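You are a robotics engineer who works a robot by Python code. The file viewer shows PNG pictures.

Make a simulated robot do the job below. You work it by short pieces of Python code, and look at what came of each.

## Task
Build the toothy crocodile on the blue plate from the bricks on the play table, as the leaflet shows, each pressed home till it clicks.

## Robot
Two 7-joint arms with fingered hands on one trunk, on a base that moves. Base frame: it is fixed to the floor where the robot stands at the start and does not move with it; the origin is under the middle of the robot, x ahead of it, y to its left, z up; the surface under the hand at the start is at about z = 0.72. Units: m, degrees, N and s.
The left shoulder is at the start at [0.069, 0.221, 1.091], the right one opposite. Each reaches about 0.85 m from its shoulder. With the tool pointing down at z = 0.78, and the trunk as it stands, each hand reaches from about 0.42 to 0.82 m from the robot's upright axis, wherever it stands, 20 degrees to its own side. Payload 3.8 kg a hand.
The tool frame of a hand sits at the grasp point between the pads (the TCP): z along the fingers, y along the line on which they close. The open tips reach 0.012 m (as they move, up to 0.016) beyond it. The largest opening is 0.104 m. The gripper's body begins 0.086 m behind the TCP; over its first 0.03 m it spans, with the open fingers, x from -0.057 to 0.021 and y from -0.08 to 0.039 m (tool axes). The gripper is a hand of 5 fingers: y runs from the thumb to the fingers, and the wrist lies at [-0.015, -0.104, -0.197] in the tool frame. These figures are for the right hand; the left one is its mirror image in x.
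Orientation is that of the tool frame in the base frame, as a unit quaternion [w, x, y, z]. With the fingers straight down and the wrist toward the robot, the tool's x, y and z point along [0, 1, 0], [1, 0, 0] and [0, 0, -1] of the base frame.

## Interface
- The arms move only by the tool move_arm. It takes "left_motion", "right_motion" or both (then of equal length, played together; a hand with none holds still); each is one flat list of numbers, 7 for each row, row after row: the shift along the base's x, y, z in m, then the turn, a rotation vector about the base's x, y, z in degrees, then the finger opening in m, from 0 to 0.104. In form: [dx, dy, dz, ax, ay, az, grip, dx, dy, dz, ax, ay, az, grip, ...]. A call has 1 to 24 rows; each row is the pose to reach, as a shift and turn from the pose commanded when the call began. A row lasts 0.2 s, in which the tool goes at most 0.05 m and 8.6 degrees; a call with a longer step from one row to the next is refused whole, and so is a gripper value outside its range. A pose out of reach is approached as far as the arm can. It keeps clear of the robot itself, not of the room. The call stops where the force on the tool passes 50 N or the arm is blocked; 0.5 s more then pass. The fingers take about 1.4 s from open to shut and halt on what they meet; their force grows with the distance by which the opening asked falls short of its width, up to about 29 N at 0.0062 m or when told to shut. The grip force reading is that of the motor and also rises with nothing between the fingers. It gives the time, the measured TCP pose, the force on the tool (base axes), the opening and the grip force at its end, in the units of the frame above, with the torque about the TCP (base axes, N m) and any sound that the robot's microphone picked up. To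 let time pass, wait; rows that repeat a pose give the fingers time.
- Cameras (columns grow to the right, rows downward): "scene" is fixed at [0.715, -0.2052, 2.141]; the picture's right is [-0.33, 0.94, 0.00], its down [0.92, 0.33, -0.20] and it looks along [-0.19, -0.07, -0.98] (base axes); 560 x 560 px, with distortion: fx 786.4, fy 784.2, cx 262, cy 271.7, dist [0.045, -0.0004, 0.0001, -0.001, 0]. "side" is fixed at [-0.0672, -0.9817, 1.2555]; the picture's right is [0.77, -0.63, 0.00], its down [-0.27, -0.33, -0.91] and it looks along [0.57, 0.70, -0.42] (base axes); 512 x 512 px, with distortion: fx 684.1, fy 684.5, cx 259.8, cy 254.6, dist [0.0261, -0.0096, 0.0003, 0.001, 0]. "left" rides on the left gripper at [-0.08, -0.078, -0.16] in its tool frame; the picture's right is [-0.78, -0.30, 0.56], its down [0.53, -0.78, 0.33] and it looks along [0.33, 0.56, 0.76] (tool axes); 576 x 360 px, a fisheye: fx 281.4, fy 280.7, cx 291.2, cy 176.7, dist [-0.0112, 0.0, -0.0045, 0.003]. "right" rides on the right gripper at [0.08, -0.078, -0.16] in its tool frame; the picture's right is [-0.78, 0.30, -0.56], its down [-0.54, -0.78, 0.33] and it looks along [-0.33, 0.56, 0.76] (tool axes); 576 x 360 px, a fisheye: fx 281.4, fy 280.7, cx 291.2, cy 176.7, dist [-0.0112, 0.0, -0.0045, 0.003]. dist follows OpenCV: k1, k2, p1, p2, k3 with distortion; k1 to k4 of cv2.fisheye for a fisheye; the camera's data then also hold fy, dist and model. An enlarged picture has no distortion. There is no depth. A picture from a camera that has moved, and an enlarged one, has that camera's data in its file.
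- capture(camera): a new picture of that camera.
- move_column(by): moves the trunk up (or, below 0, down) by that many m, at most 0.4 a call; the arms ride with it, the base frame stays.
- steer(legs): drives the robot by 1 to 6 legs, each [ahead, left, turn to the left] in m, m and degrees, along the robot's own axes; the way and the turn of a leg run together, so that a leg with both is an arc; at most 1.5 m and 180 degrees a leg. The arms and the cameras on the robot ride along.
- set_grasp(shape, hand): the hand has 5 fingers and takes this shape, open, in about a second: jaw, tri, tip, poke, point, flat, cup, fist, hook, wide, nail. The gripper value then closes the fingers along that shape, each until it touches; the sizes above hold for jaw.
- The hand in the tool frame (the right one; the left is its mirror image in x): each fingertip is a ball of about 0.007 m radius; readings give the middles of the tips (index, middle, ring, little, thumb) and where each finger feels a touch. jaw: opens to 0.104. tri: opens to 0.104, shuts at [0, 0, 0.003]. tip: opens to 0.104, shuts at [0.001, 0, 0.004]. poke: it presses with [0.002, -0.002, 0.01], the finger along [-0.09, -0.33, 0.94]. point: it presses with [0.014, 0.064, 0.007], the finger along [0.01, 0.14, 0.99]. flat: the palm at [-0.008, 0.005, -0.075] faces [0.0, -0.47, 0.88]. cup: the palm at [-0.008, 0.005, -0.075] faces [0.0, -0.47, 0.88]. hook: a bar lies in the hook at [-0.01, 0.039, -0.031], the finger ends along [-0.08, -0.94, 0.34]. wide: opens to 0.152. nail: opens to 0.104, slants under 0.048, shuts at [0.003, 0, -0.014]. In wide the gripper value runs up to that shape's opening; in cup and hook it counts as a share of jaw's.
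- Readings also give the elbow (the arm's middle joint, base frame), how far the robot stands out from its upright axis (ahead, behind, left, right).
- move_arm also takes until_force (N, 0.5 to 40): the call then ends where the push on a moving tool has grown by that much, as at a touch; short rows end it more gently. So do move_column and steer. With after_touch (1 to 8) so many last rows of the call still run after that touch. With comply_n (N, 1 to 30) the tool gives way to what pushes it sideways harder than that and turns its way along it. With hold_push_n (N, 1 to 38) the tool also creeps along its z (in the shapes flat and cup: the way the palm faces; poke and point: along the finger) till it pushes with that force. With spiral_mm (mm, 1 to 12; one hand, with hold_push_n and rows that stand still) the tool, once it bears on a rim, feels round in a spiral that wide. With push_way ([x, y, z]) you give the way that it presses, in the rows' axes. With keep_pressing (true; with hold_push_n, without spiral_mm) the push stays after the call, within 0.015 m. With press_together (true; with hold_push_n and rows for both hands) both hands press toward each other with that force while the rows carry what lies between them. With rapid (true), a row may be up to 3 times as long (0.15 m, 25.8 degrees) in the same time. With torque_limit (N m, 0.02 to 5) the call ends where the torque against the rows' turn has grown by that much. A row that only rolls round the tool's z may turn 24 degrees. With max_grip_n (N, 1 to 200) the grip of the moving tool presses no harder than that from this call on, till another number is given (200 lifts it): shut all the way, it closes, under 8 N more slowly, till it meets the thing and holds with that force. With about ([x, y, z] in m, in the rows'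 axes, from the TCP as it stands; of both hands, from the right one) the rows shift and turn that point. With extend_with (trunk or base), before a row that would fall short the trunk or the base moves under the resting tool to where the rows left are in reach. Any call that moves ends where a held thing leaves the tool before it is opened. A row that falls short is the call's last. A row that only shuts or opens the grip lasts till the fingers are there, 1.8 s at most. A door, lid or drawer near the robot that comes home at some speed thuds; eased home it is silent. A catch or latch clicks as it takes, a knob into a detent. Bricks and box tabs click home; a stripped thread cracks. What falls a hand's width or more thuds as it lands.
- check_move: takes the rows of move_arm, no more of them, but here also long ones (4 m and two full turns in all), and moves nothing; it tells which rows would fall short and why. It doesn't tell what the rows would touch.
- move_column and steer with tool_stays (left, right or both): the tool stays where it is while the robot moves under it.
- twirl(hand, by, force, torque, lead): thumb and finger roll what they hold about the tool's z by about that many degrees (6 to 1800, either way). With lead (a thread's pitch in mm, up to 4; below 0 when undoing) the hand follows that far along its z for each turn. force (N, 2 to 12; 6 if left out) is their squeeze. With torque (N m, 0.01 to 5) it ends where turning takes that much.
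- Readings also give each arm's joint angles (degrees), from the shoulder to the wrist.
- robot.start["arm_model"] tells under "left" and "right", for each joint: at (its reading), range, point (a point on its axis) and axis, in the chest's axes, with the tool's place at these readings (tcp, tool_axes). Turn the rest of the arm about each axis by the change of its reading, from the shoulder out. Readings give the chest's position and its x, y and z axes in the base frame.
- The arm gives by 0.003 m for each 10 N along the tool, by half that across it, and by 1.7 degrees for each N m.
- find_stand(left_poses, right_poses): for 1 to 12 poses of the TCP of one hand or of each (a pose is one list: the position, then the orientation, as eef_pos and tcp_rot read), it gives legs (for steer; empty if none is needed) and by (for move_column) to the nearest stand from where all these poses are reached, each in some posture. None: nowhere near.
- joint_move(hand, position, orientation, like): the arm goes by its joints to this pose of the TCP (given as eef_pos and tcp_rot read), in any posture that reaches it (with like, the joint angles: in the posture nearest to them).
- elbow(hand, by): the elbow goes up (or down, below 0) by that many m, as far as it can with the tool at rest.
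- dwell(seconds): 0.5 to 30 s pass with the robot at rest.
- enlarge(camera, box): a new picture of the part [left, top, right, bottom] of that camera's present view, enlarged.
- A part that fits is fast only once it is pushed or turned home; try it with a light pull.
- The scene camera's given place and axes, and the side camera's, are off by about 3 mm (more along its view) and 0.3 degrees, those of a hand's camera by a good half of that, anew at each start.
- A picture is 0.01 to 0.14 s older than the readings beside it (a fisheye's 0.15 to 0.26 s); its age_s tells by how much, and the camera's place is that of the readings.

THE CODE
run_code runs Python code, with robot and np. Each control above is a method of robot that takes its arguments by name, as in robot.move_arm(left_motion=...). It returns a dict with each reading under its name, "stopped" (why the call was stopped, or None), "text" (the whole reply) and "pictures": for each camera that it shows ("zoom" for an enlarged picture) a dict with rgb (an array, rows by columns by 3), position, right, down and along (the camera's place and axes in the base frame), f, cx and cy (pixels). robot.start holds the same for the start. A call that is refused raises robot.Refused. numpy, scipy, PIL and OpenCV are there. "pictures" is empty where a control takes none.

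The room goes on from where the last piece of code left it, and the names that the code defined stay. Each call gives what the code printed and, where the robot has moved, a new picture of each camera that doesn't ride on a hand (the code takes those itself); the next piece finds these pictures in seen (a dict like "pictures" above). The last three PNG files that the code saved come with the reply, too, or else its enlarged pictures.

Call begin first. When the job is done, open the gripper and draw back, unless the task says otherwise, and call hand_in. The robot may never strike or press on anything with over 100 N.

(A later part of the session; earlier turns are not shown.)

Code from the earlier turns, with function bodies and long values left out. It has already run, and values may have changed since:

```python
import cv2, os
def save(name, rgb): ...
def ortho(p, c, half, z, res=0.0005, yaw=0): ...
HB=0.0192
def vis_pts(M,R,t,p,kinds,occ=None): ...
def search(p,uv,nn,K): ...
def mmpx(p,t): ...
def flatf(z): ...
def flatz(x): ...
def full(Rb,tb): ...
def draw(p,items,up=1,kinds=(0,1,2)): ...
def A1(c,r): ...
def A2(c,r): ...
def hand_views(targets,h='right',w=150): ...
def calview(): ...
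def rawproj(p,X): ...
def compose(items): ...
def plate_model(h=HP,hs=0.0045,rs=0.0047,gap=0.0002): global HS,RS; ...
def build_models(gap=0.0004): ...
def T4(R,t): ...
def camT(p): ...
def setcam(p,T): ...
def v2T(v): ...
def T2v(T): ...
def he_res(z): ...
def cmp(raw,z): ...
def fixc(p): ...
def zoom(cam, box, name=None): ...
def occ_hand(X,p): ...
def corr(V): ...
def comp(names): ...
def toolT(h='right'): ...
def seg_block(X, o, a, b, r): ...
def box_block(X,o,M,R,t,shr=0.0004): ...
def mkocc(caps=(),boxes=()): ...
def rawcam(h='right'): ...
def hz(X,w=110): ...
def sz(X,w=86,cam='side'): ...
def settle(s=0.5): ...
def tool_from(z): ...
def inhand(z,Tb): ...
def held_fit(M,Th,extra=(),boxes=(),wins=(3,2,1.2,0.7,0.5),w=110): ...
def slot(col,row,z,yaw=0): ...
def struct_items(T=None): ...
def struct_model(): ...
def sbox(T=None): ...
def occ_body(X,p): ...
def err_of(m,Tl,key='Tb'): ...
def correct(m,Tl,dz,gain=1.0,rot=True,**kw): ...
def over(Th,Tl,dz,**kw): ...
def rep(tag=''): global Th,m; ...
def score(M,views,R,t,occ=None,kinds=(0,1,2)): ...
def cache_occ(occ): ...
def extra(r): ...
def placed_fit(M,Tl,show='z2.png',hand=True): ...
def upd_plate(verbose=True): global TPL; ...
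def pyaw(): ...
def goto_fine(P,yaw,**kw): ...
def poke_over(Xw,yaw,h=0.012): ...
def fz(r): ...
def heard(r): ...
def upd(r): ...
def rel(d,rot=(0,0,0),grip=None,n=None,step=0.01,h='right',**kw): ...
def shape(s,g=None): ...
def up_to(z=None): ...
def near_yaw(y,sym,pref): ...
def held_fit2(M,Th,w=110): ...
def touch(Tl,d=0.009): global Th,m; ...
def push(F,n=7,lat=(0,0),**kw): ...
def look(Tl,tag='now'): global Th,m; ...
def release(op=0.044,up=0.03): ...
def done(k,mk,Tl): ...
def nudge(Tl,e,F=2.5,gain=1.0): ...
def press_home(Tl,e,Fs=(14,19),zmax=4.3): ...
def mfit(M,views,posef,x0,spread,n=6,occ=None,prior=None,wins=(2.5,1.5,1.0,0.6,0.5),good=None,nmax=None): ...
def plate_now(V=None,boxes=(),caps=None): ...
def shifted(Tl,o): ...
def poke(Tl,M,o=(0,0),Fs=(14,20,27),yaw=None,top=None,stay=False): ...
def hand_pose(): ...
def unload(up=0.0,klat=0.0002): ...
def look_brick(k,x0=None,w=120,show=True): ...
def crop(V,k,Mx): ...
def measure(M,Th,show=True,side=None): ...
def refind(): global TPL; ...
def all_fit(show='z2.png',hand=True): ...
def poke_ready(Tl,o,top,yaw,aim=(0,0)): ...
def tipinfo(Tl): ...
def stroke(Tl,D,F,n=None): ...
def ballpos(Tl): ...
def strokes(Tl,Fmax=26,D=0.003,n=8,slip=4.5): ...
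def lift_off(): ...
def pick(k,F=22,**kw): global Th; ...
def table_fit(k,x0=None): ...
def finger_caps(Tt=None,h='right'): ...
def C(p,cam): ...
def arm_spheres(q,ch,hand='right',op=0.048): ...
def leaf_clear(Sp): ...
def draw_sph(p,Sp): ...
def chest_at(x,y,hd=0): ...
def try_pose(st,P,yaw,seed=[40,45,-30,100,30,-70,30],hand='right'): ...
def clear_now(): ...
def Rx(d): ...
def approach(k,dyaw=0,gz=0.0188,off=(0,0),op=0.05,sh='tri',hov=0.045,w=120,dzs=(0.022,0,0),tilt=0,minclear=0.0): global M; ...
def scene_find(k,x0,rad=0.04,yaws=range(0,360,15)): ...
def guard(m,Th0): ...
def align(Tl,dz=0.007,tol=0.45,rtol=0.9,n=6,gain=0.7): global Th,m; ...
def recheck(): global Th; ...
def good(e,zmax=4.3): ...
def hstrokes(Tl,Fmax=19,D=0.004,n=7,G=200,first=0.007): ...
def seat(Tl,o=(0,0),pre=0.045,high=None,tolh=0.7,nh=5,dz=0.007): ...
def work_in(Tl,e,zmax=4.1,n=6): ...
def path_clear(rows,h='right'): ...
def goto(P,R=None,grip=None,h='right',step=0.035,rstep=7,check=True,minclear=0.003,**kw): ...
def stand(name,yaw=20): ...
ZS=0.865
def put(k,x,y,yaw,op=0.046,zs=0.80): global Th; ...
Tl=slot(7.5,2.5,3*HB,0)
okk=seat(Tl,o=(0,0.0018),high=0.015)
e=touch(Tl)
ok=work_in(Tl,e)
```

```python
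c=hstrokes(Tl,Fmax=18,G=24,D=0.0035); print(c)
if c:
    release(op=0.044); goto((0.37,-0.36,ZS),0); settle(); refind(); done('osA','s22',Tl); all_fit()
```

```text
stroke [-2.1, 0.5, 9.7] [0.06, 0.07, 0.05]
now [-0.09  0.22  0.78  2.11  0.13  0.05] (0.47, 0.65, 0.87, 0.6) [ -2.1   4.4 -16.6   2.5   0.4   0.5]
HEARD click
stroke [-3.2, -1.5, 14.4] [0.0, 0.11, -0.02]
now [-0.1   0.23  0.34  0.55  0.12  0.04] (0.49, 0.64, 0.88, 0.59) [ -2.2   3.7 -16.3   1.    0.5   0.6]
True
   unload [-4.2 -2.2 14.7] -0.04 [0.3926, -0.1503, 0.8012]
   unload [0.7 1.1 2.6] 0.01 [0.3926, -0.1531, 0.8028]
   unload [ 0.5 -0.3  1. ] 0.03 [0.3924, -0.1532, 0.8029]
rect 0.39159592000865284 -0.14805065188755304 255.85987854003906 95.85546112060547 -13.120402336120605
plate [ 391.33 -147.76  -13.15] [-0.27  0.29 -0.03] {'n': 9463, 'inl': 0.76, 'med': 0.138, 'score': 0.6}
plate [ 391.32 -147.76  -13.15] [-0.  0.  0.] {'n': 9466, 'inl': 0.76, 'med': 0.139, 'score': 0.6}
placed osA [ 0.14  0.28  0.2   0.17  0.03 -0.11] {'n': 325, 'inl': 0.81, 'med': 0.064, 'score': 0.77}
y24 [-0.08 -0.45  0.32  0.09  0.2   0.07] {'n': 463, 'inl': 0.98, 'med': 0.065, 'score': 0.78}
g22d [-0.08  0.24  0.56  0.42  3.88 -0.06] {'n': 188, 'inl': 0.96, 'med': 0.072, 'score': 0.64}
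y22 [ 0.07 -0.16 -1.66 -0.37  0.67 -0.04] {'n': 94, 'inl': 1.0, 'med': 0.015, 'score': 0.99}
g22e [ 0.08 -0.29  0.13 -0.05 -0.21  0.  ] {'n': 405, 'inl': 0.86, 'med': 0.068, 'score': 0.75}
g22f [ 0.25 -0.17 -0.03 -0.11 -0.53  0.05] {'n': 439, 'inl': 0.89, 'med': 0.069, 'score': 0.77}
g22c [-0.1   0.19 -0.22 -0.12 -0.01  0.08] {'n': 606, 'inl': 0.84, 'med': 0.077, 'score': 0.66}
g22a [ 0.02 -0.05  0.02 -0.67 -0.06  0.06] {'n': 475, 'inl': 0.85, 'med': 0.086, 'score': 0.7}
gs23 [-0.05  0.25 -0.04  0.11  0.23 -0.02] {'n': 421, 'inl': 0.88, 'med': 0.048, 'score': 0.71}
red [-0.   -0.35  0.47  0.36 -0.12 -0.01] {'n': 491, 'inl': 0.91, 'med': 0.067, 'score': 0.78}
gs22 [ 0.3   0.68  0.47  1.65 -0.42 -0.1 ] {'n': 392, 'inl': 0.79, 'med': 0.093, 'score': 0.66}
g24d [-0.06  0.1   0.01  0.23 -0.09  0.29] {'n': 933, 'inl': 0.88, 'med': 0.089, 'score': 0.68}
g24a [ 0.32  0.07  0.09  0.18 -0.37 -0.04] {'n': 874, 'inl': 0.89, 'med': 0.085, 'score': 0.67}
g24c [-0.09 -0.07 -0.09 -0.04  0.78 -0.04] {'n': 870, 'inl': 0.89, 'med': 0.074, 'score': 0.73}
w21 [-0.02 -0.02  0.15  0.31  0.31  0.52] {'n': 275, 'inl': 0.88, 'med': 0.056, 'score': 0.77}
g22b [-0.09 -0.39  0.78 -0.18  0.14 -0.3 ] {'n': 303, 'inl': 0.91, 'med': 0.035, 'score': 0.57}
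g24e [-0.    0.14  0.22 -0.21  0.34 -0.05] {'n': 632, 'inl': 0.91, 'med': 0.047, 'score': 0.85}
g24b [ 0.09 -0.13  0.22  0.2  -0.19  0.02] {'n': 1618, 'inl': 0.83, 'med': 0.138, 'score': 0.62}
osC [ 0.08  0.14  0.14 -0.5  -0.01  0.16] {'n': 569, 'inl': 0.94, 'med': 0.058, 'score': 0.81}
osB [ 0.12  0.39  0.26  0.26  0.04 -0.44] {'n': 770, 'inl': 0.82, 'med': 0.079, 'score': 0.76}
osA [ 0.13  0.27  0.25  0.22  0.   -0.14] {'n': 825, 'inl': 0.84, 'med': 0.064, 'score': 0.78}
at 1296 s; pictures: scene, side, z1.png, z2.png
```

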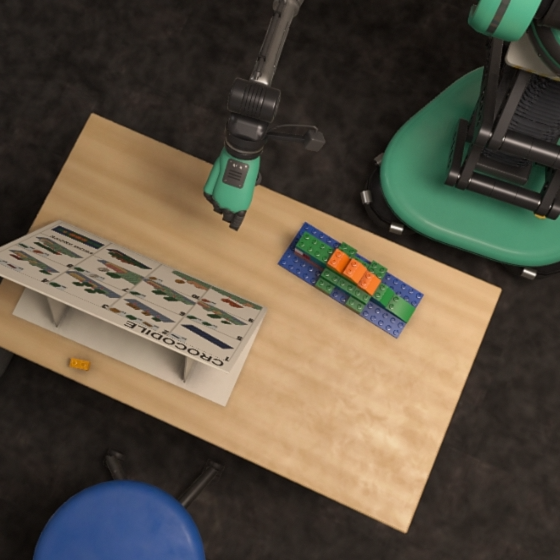

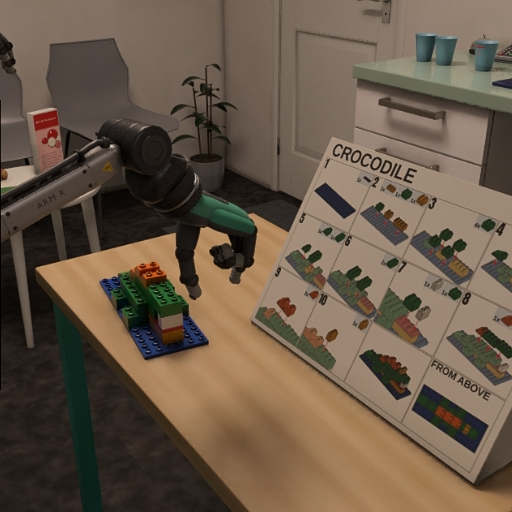

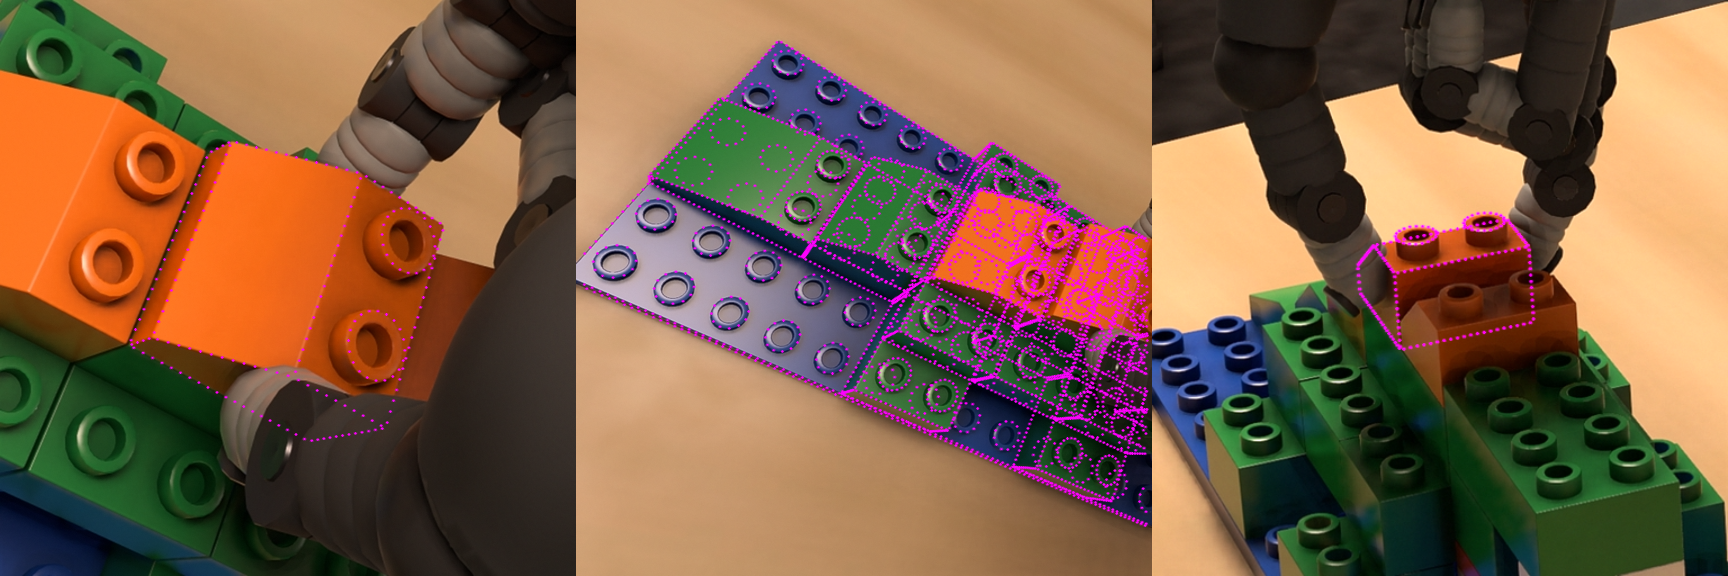

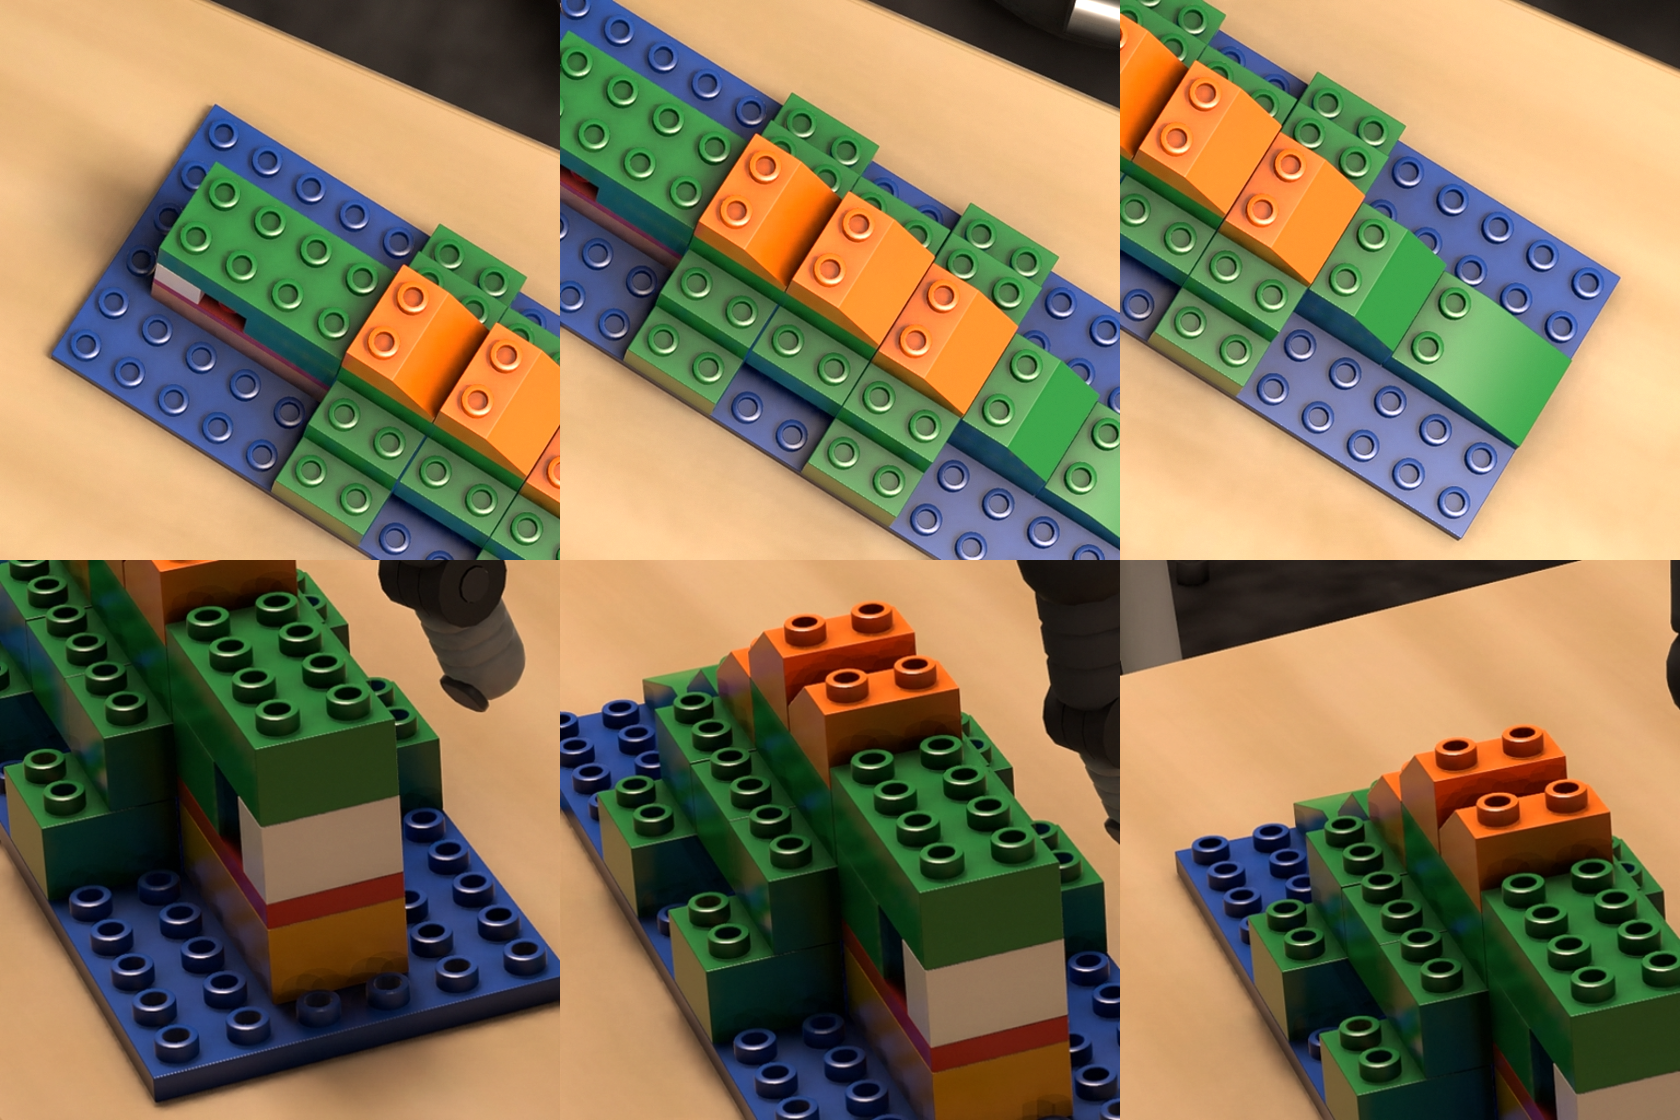

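```python
scene_find('y21',(0.701,-0.559),yaws=range(-120,-40,10))
z1=robot.enlarge(camera='side',box=[290,305,410,425])['pictures']['zoom']['rgb']
z2=robot.enlarge(camera='side',box=[390,350,510,470])['pictures']['zoom']['rgb']
save('z2.png',np.hstack([cv2.resize(np.clip(z*1.4,0,255).astype(np.uint8),(800,800),interpolation=cv2.INTER_CUBIC) for z in (z1,z2)]))
a=robot.capture(camera='left')['pictures']['left']['rgb']; b=robot.capture(camera='right')['pictures']['right']['rgb']
save('z3.png',cv2.resize(np.clip(np.vstack([a,b])*1.4,0,255).astype(np.uint8),None,fx=2,fy=2))
```

```text
y21 [ 701.8 -553.   -81.7] 0.43
at 1296 s; pictures: z1.png, z2.png, z3.png
```

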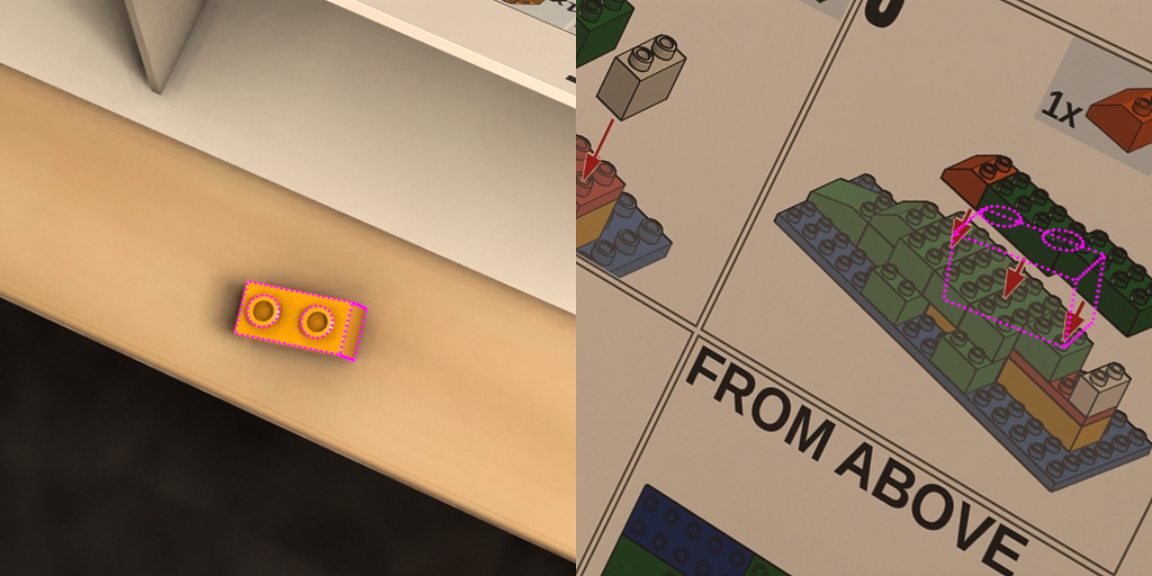

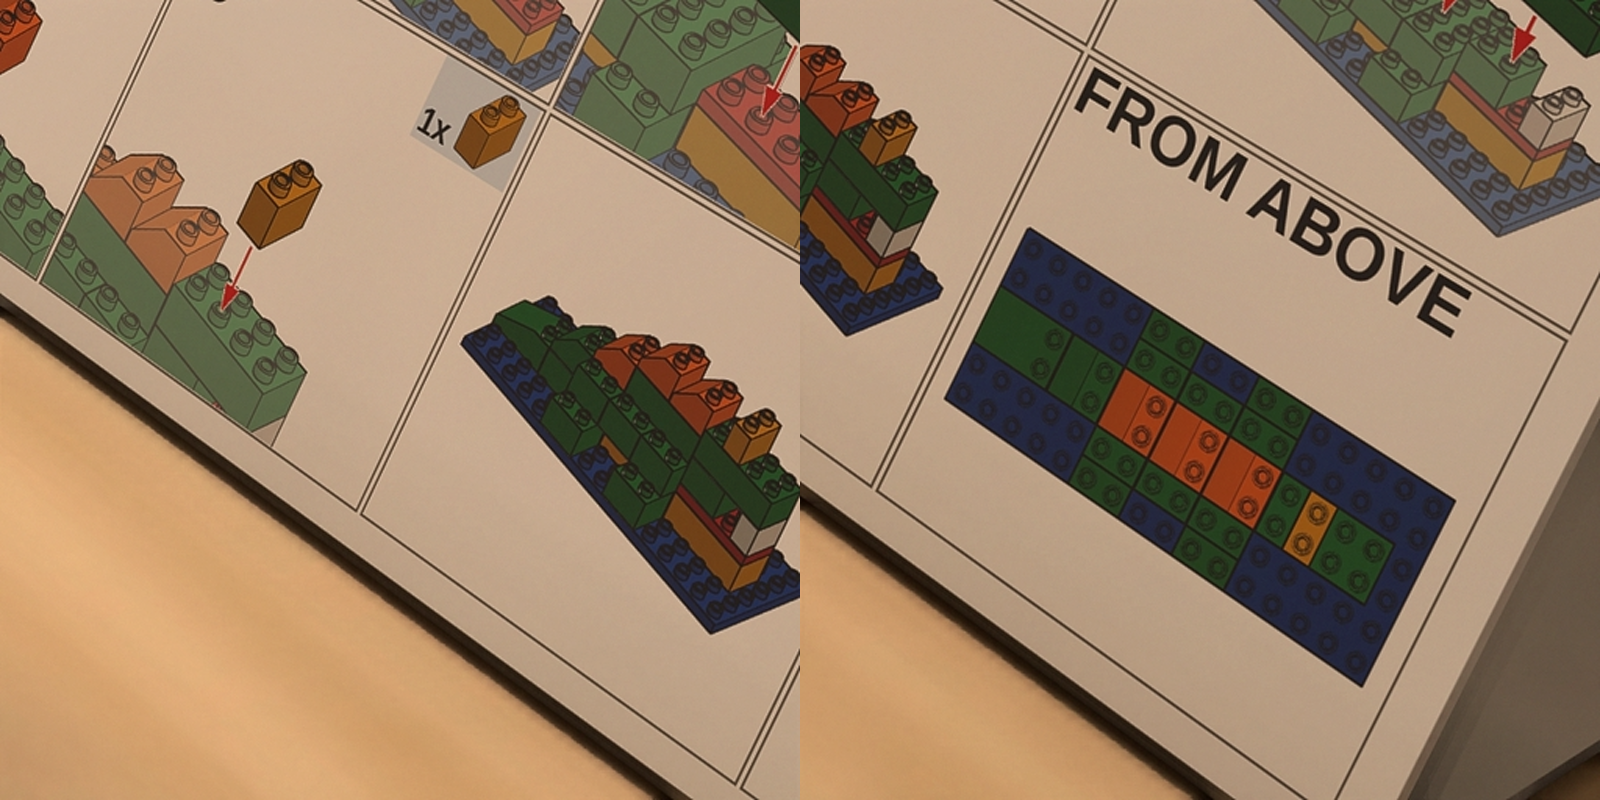

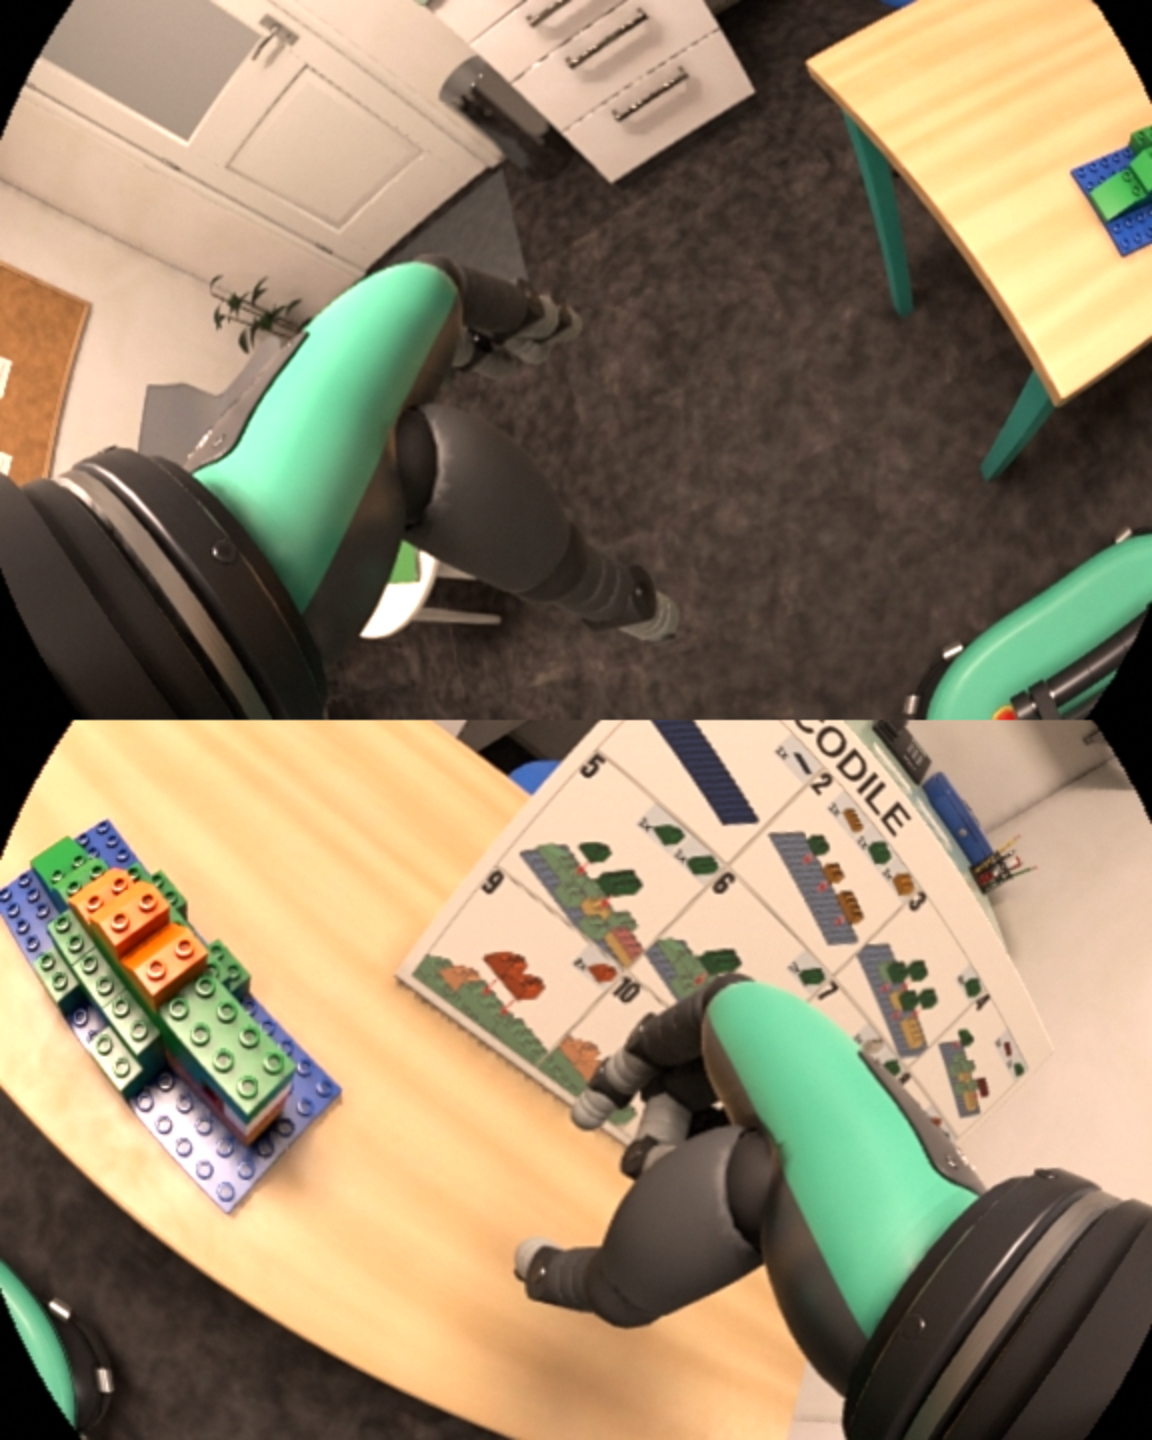

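```python
ROOM=[]
def snap(cams=('right',)):
    out=[]
    for c in cams:
        p=robot.capture(camera=c)['pictures'][c]; p['cam']=c; ROOM.append(p); out.append(p)
    return out
goto((0.30,-0.40,1.0),-10); settle(1.0); snap()
goto((0.25,-0.50,1.05),-50); settle(1.0); snap()
goto((0.15,-0.55,1.05),-85); settle(1.0); snap()
save('z1.png',cv2.resize(np.clip(np.vstack([p['rgb'] for p in ROOM[-3:]])*1.2,0,255).astype(np.uint8),None,fx=1.7,fy=1.7))
print({k:v for k,v in ROOM[-1].items() if k!='rgb'})
```

```text
{'position': array([ 0.2271, -0.4622,  1.2092]), 'right': array([-0.7427, -0.3596,  0.5648]), 'down': array([-0.6028,  0.7261, -0.3306]), 'along': array([-0.2912, -0.586 , -0.7561]), 'f': 281.4, 'cx': 291.2, 'cy': 176.7, 'fy': 280.7, 'dist': array([-0.0112,  0.    , -0.0045,  0.003 ]), 'model': 'fisheye', 'age_s': 0.189, 'cam': 'right'}
at 1303 s; pictures: scene, side, z1.png
```

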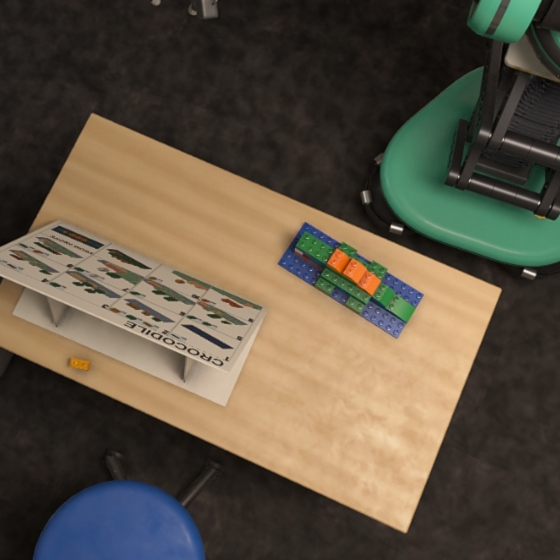

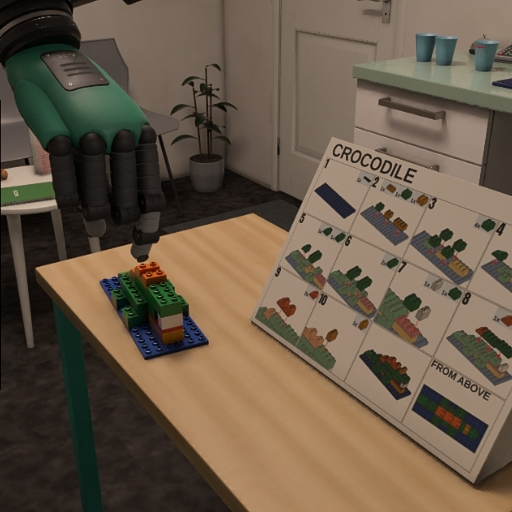

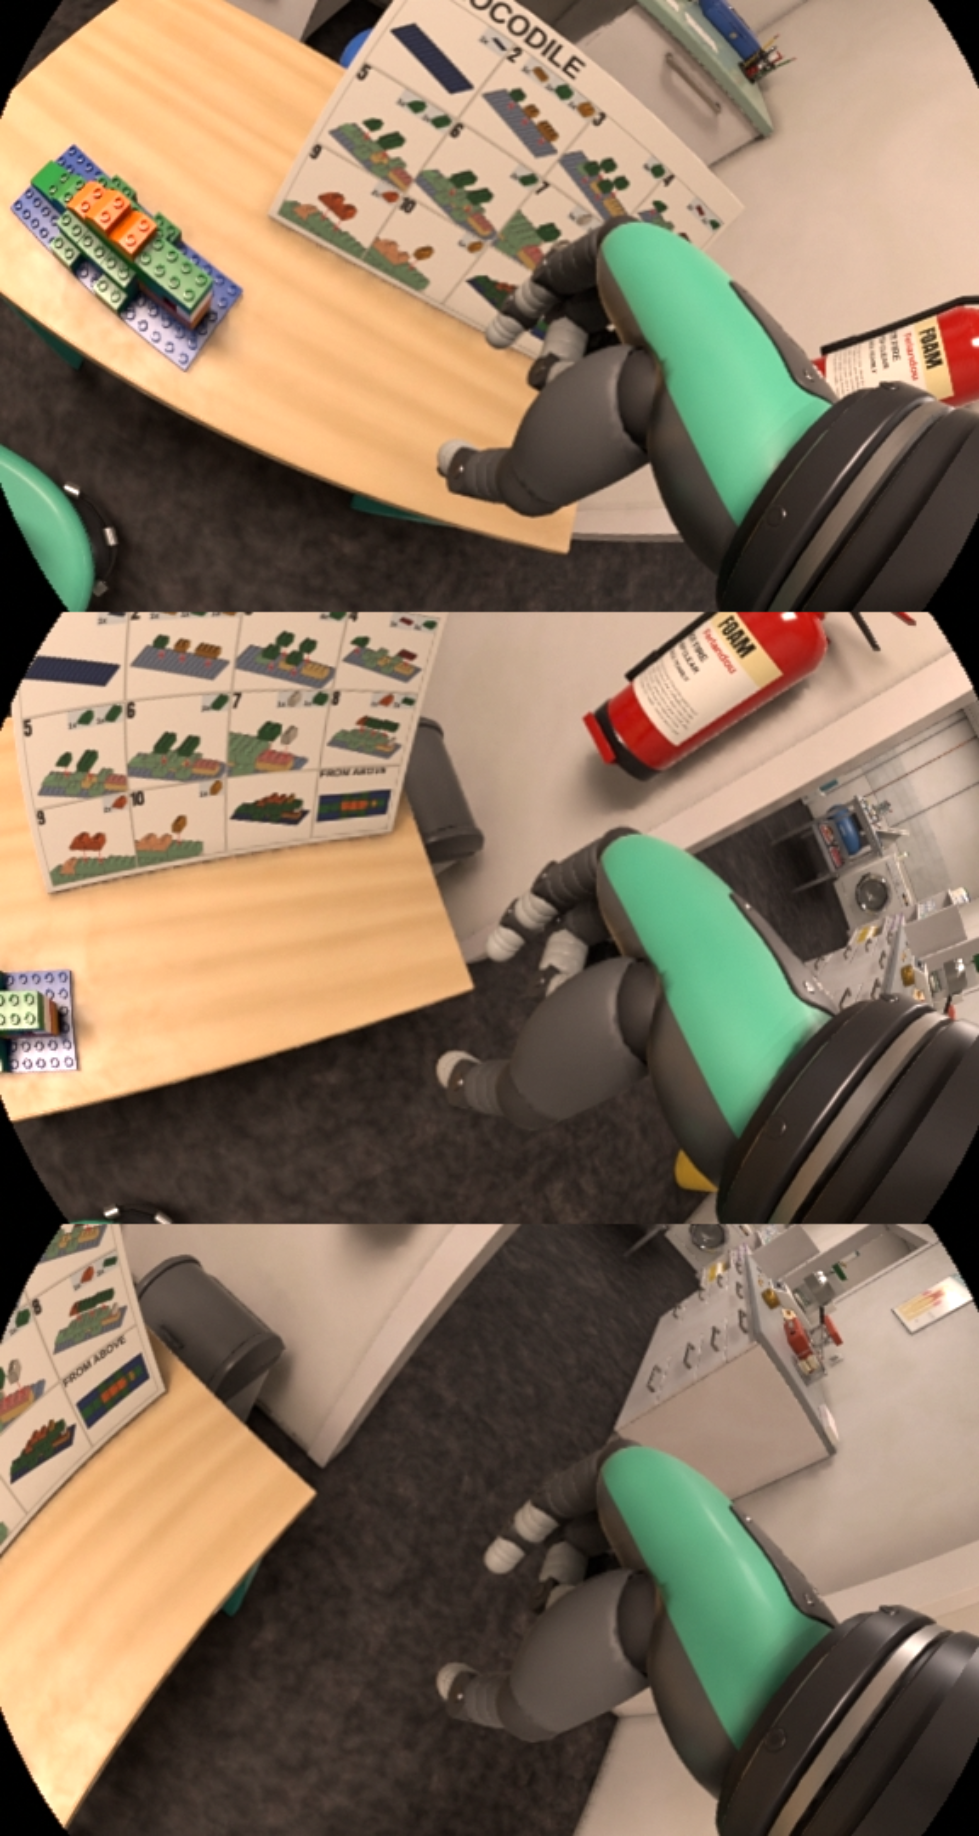

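```python
def floormap(p,c=(0.6,-0.2),half=(1.6,1.6),res=0.004,z=0):
    im=ortho(p,c,half,z,res=res).copy()
    hx,hy=half; nx,ny=im.shape[:2]
    a=hx-(np.arange(nx)+.5)*res; b=hy-(np.arange(ny)+.5)*res; A,B=np.meshgrid(a,b,indexing='ij')
    X=np.stack([c[0]+A,c[1]+B,np.full_like(A,z)],-1)-p['position']; cs=(X@p['along'])/np.linalg.norm(X,axis=-1)
    im[cs<0.3]=0
    im=np.clip((im/255.)**0.7*255,0,255).astype(np.uint8)
    px=lambda x,y:(int((c[1]+hy-y)/res),int((c[0]+hx-x)/res))
    for v in np.arange(-3,3.01,0.5):
        cv2.line(im,px(v,-5),px(v,5),(0,255,255),1); cv2.line(im,px(-5,v),px(5,v),(0,255,255),1)
        cv2.putText(im,'x%.1f'%v,(2,px(v,0)[1]-2),0,0.45,(255,255,0),1); cv2.putText(im,'y%.1f'%v,(px(0,v)[0]+2,12),0,0.45,(255,255,0),1)
    cv2.polylines(im,[np.array([px(0.248,-0.714),px(0.72,-0.75),px(0.78,0.08),px(0.32,0.11)])],True,(255,0,255),1)
    return im
pl=snap(('left',))[0]; ps=snap(('side',))[0]; pc=snap(('scene',))[0]
save('z1.png',np.hstack([floormap(ROOM[1]),floormap(ROOM[2])]))
save('z2.png',np.hstack([floormap(pl),floormap(ps)]))
save('z3.png',np.hstack([floormap(pc),floormap(pc,z=0.47)]))
```

```text
at 1303 s; pictures: z1.png, z2.png, z3.png
```

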